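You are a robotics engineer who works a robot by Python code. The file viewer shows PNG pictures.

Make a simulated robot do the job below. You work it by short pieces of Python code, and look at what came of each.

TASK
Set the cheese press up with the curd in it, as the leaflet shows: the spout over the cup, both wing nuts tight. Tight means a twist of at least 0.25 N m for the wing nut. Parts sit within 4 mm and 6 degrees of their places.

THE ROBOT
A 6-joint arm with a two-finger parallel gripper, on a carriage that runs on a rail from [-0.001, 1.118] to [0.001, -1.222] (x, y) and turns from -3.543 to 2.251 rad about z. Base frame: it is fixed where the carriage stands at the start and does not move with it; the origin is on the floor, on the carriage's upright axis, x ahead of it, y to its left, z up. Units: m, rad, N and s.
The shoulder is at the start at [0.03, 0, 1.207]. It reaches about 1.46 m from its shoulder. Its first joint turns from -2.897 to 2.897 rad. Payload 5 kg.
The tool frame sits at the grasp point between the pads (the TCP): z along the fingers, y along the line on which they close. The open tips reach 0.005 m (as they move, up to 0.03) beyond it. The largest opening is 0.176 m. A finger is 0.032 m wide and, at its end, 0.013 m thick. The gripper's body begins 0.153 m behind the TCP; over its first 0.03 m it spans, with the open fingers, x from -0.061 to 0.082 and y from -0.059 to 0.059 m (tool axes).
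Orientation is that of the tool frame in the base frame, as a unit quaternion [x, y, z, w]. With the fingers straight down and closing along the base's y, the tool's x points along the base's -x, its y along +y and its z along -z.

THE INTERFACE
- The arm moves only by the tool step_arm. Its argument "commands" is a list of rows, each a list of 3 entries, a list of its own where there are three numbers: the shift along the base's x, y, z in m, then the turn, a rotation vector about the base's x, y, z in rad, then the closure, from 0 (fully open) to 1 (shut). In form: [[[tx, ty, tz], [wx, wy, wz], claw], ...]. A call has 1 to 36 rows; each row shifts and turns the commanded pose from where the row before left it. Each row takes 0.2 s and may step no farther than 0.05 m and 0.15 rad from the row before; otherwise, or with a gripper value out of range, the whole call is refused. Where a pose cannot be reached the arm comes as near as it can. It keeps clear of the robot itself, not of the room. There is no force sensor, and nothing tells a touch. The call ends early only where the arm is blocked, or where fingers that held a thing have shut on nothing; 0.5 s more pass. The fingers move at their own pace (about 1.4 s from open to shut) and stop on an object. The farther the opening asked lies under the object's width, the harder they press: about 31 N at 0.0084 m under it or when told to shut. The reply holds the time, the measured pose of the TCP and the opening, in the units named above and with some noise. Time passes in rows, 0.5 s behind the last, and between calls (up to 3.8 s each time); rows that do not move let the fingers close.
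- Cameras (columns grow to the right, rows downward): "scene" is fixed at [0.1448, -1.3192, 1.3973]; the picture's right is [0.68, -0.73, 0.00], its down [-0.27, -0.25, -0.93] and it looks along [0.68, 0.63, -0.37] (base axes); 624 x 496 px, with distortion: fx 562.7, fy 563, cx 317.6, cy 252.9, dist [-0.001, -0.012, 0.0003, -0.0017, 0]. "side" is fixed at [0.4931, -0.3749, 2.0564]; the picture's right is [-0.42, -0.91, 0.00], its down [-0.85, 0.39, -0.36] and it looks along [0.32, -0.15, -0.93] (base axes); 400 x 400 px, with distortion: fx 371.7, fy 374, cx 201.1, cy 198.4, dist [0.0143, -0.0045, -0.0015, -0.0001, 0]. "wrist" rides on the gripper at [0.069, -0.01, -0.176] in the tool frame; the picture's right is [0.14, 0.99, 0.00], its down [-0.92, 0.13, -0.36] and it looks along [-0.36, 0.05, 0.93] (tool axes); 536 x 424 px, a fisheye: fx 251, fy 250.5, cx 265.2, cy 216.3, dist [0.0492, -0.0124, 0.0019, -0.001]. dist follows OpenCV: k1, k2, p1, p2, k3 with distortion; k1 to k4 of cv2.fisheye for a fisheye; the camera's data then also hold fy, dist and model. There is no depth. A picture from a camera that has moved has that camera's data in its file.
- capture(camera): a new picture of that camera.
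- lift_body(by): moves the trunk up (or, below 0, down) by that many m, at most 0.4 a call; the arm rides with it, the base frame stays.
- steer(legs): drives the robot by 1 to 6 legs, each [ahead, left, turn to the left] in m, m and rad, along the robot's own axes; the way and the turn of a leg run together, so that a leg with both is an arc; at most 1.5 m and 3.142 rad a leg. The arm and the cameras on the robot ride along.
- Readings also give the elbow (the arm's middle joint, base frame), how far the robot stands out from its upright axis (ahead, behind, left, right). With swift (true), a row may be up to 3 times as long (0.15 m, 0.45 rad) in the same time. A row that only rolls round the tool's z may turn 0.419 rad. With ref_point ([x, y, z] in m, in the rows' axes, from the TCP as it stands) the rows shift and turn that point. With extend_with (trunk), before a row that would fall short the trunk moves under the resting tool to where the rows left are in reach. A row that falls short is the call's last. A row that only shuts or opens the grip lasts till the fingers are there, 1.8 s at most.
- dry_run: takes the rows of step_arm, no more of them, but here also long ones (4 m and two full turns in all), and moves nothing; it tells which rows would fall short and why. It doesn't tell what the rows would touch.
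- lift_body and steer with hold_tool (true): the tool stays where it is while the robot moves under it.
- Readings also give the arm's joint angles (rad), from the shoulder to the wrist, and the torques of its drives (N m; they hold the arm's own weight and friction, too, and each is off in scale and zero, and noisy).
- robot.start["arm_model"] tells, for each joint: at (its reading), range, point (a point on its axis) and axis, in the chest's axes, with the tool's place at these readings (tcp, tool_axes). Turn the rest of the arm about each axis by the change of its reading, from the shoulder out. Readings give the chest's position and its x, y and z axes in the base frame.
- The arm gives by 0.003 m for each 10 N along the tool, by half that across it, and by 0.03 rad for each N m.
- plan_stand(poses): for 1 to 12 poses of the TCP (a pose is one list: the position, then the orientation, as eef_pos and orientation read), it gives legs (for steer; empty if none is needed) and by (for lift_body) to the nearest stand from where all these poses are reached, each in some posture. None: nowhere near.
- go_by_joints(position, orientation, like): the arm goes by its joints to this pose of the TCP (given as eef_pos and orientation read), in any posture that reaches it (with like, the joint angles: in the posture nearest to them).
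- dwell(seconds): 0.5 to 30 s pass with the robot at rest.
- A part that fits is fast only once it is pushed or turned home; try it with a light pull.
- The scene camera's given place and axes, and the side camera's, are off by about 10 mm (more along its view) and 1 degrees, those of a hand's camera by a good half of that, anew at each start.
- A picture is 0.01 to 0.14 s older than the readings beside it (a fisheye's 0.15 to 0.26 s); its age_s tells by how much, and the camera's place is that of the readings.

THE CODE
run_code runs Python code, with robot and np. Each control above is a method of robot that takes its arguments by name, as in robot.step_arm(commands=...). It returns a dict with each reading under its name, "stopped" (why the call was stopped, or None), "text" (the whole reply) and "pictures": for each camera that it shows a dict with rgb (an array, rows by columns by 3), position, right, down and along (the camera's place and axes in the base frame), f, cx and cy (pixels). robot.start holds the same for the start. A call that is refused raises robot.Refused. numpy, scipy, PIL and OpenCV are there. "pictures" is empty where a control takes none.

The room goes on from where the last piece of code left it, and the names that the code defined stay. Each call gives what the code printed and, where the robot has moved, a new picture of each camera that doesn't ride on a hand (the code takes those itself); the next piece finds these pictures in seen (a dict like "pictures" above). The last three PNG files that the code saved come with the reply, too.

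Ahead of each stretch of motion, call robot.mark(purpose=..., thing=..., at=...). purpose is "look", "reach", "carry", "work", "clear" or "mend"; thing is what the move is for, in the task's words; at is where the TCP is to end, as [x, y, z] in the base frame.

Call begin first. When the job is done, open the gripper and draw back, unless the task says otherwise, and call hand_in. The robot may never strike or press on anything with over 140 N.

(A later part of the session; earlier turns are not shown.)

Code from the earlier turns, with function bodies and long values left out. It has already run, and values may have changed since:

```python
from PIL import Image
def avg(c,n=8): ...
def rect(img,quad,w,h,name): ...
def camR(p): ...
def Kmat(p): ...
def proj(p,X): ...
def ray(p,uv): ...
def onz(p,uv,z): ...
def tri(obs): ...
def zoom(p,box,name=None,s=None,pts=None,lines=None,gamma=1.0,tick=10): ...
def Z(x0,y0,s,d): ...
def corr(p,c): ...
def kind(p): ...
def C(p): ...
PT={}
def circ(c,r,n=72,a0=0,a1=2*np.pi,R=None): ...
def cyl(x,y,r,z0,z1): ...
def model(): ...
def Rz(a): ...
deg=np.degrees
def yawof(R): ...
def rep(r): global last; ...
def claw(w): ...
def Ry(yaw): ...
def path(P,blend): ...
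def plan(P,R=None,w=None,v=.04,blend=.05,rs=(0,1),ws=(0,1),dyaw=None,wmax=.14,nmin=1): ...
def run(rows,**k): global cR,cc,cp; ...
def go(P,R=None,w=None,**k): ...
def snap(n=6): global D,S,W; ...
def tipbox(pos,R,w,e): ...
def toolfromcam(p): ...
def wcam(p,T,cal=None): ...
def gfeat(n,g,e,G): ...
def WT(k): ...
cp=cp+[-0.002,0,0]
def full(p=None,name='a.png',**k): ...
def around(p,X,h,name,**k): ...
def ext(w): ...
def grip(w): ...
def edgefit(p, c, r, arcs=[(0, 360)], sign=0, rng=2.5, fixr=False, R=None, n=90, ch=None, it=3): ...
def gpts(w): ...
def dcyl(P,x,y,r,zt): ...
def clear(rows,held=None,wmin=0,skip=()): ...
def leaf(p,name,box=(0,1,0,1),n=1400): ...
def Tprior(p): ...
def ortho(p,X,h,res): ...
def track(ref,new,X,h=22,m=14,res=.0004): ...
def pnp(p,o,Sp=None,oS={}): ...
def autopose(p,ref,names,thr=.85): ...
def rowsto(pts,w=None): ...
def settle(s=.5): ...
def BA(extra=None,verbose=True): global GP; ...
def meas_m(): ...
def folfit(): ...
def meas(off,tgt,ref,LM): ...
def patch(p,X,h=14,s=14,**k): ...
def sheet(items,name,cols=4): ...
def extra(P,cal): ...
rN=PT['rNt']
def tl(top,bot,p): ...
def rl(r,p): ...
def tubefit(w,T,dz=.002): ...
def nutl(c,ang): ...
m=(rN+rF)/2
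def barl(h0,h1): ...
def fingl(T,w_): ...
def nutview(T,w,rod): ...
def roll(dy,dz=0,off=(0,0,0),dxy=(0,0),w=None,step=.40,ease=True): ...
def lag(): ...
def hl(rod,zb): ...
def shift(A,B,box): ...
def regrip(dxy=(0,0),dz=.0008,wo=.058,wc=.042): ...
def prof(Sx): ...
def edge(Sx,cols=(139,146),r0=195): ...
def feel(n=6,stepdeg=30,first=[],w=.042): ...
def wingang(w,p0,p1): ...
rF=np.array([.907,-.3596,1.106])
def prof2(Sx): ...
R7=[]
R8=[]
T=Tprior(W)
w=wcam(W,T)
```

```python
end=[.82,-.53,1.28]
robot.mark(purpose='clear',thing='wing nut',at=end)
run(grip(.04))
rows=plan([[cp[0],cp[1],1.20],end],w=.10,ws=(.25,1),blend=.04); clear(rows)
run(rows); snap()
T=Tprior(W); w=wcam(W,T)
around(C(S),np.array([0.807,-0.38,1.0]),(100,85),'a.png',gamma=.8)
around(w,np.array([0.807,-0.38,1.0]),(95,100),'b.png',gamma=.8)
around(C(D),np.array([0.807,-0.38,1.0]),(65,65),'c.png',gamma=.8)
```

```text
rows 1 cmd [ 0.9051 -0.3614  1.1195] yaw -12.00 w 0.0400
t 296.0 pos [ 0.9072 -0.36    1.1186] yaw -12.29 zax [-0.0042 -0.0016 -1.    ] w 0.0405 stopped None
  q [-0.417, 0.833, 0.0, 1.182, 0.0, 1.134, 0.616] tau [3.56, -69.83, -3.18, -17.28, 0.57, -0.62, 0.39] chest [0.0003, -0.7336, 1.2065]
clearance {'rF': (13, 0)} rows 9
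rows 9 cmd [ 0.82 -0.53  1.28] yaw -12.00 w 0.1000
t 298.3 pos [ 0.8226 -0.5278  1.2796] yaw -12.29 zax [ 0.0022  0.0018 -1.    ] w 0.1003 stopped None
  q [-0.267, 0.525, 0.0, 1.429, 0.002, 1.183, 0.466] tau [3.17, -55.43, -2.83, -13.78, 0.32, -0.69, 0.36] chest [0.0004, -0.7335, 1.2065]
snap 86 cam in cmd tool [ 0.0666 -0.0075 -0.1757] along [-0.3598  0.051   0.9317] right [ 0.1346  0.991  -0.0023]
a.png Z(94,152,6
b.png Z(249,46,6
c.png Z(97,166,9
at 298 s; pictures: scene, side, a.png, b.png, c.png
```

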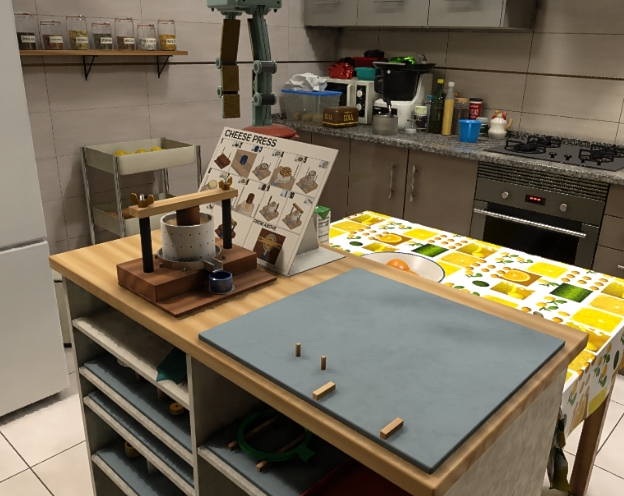

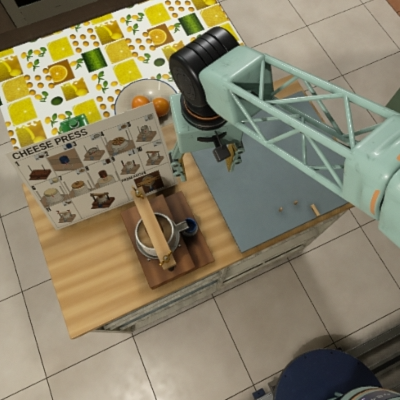

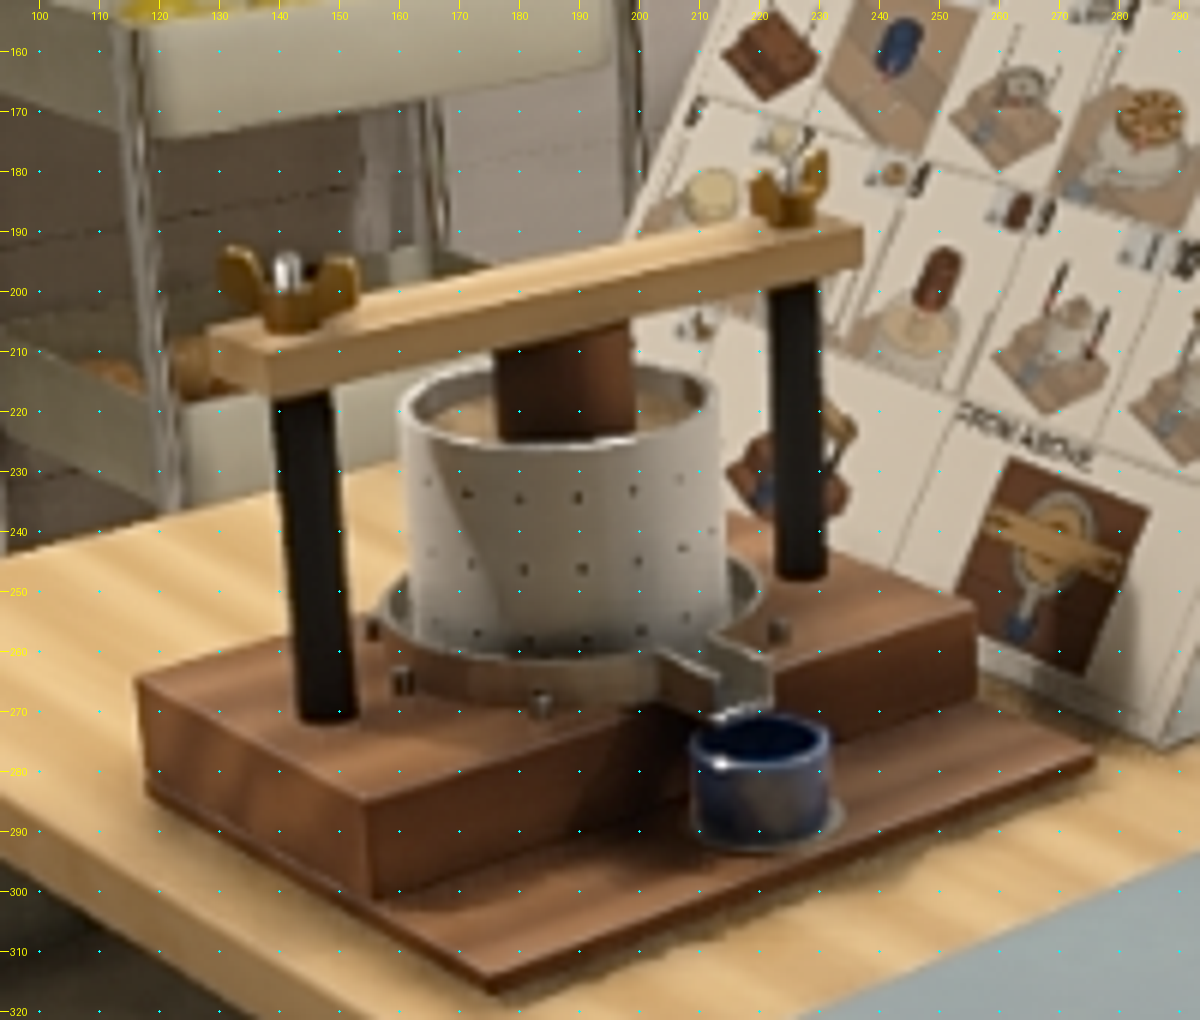

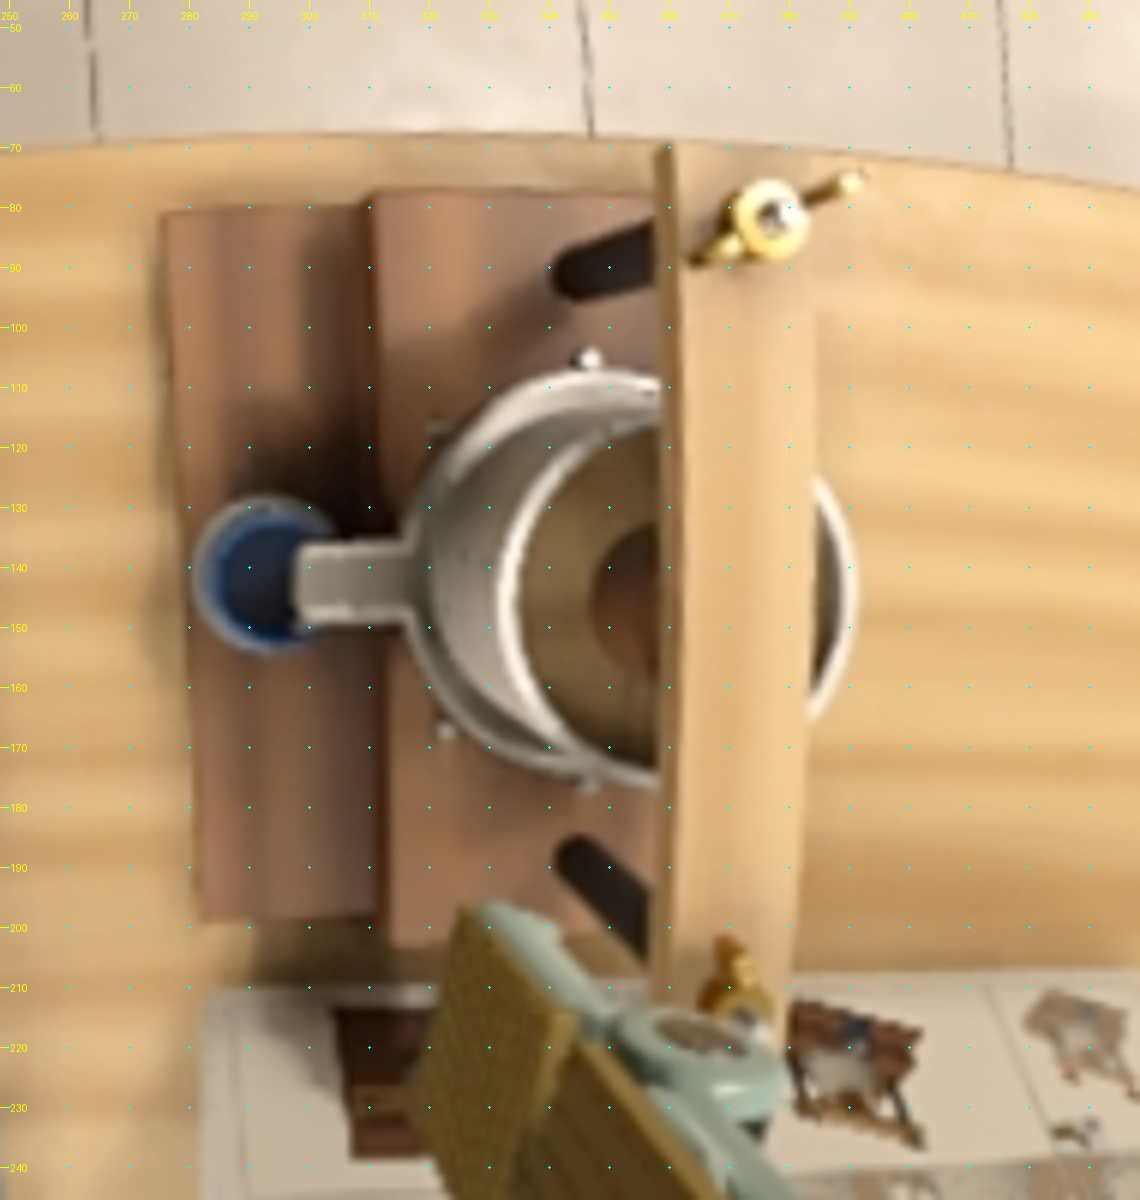

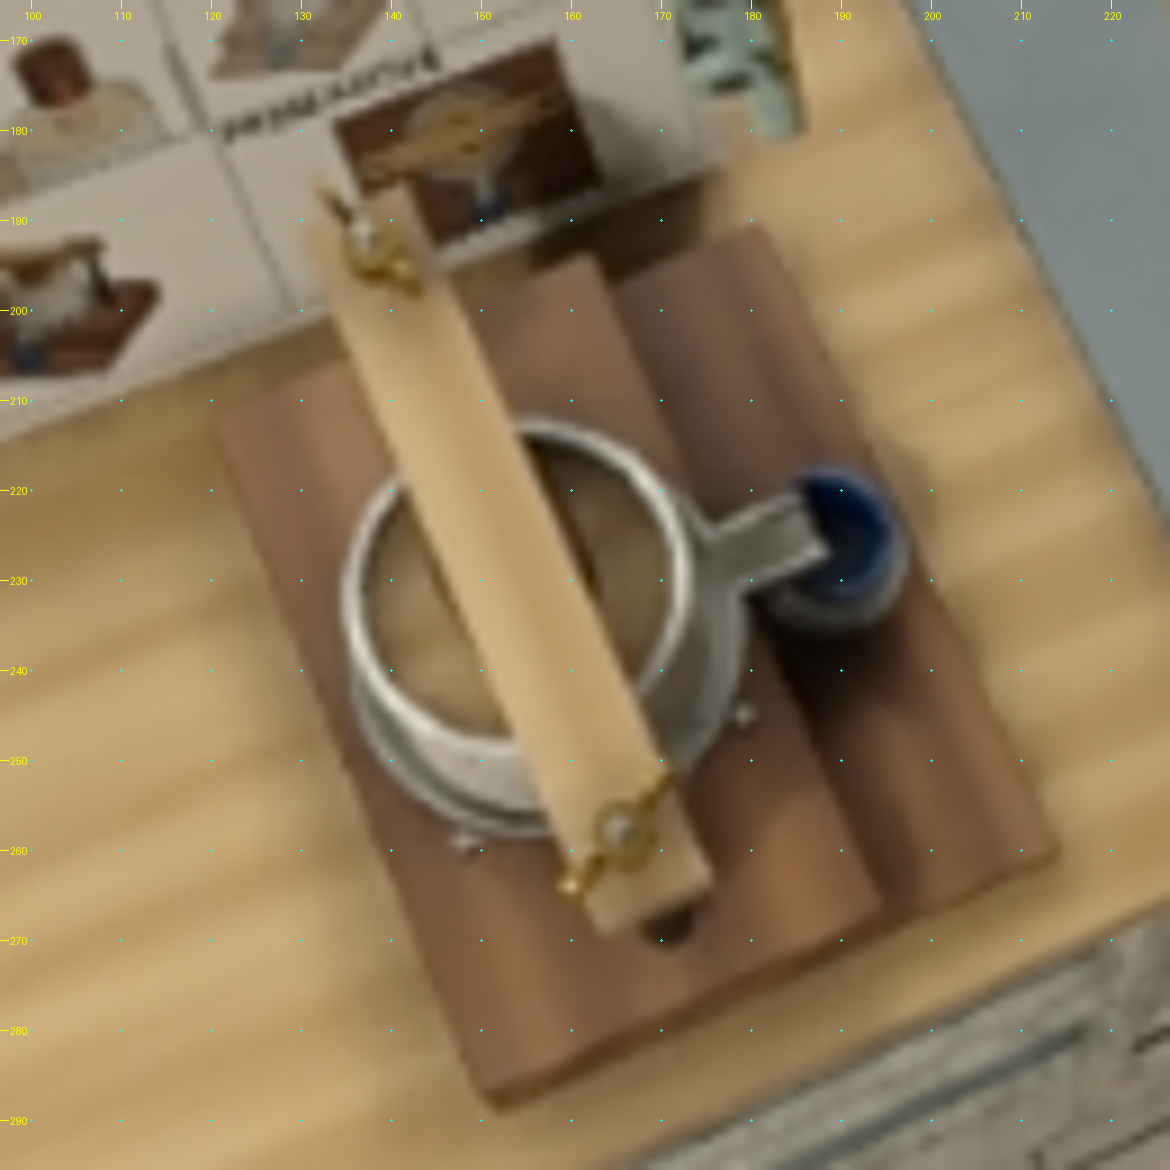

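```python
Dc=C(D)
print('near nut wings',wingang(w,(370,86.3),(390.2,75.7))+90, wingang(Dc,(170.2,252.6),(160,263.8))+90,'(118.9 in grip)')
print('far nut wings',wingang(Dc,(141,195.3),(132.2,186.6))+90,'(about 19 in grip)')
print('mould side cam',edgefit(Dc,np.r_[m[:2],1.036],.054,sign=-1,arcs=[(35,130),(230,325)])[:2],'mid of rods',m)
print('mould wrist',edgefit(w,np.r_[m[:2],1.036],.0505,sign=1,arcs=[(230,310)],fixr=False)[:2])
print('cup',edgefit(w,np.r_[PT['ring'][:2],.941],.0225,sign=1,ch=[1,0,-1],arcs=[(150,390)])[:2],PT['ring'])
s1=onz(w,(298,136.2),.962).ravel(); s2=onz(w,(298.3,149),.962).ravel(); sm=(s1+s2)/2; print('spout',sm,deg(np.arctan2(sm[0]-m[0],-(sm[1]-m[1]))))
d=np.abs(S['rgb'].astype(float)/S['rgb'].mean()-robot.start['pictures']['scene']['rgb'].astype(float)/robot.start['pictures']['scene']['rgb'].mean()).mean(2)
Image.fromarray(np.clip(d*250,0,255).astype(np.uint8)).resize((1248,992)).save('a.png')
around(Dc,np.array([0.807,-0.38,1.0]),(55,55),'b.png',gamma=.8,lines=[circ(np.r_[m[:2],1.036],.054),circ(np.r_[m[:2],.9655],.066),circ(np.r_[PT['ring'][:2],.941],.0225)]+nutl(np.r_[rN[:2],1.094],118.9)[2:]+nutl(np.r_[rF[:2],1.094],19)[2:])
```

```text
near nut wings 118.35253634508241 113.8557684749478 (118.9 in grip)
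far nut wings 20.329495409478454 (about 19 in grip)
mould side cam (array([ 0.8062, -0.3593,  1.036 ]), np.float64(0.0544522326177549)) mid of rods [ 0.807  -0.3594  1.1063]
mould wrist (array([ 0.8035, -0.3587,  1.036 ]), np.float64(0.04968611847664718))
cup (array([ 0.8038, -0.4637,  0.941 ]), np.float64(0.02378791173914262)) [ 0.806  -0.4617  0.9129]
spout [ 0.8024 -0.4591  0.962 ] -2.6134313284303903
b.png Z(107,176,10
at 298 s; pictures: a.png, b.png
```

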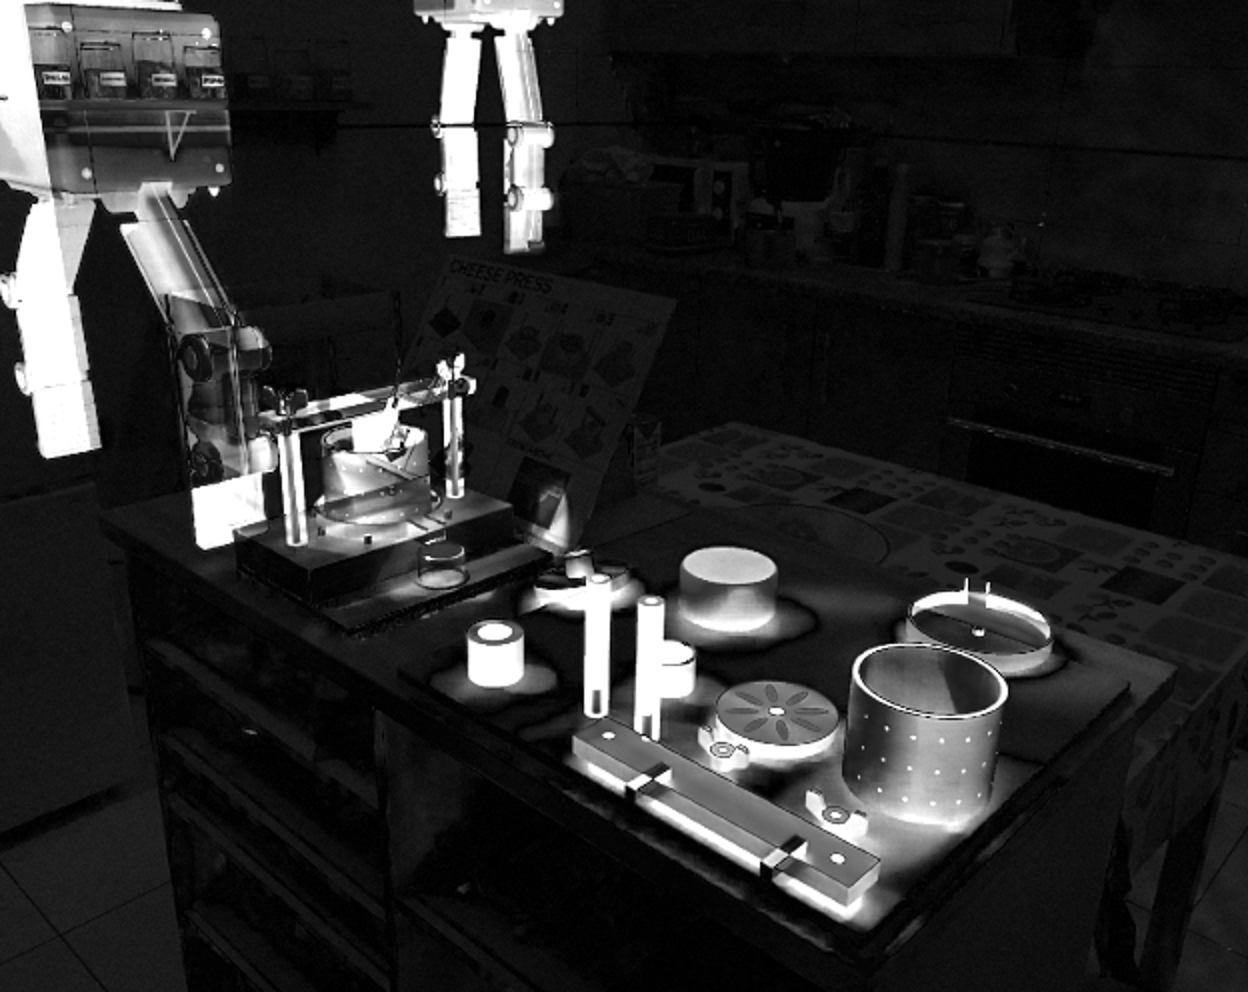

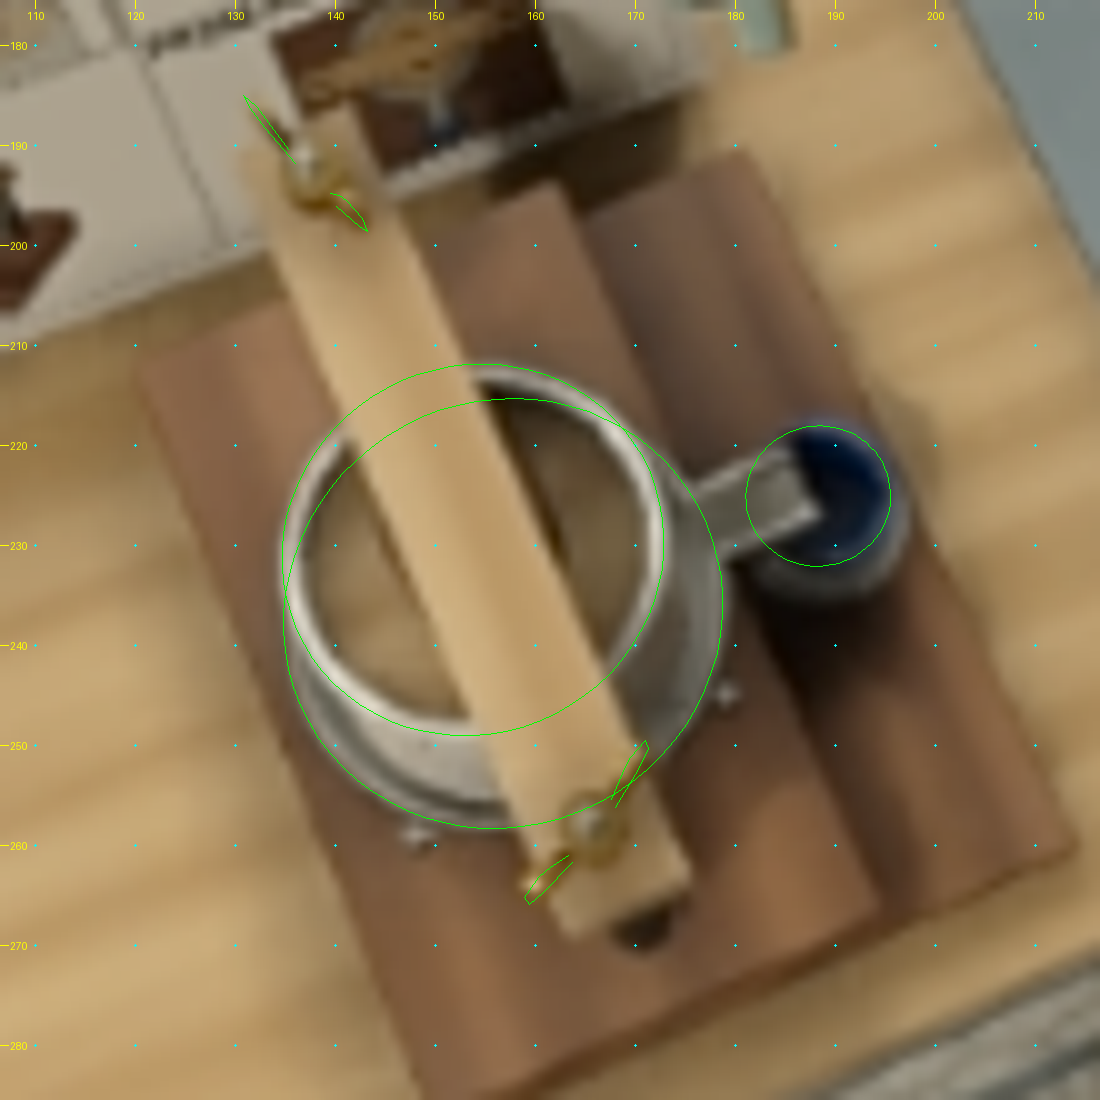

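Request:
hand_in()

```text
Handed in.
```

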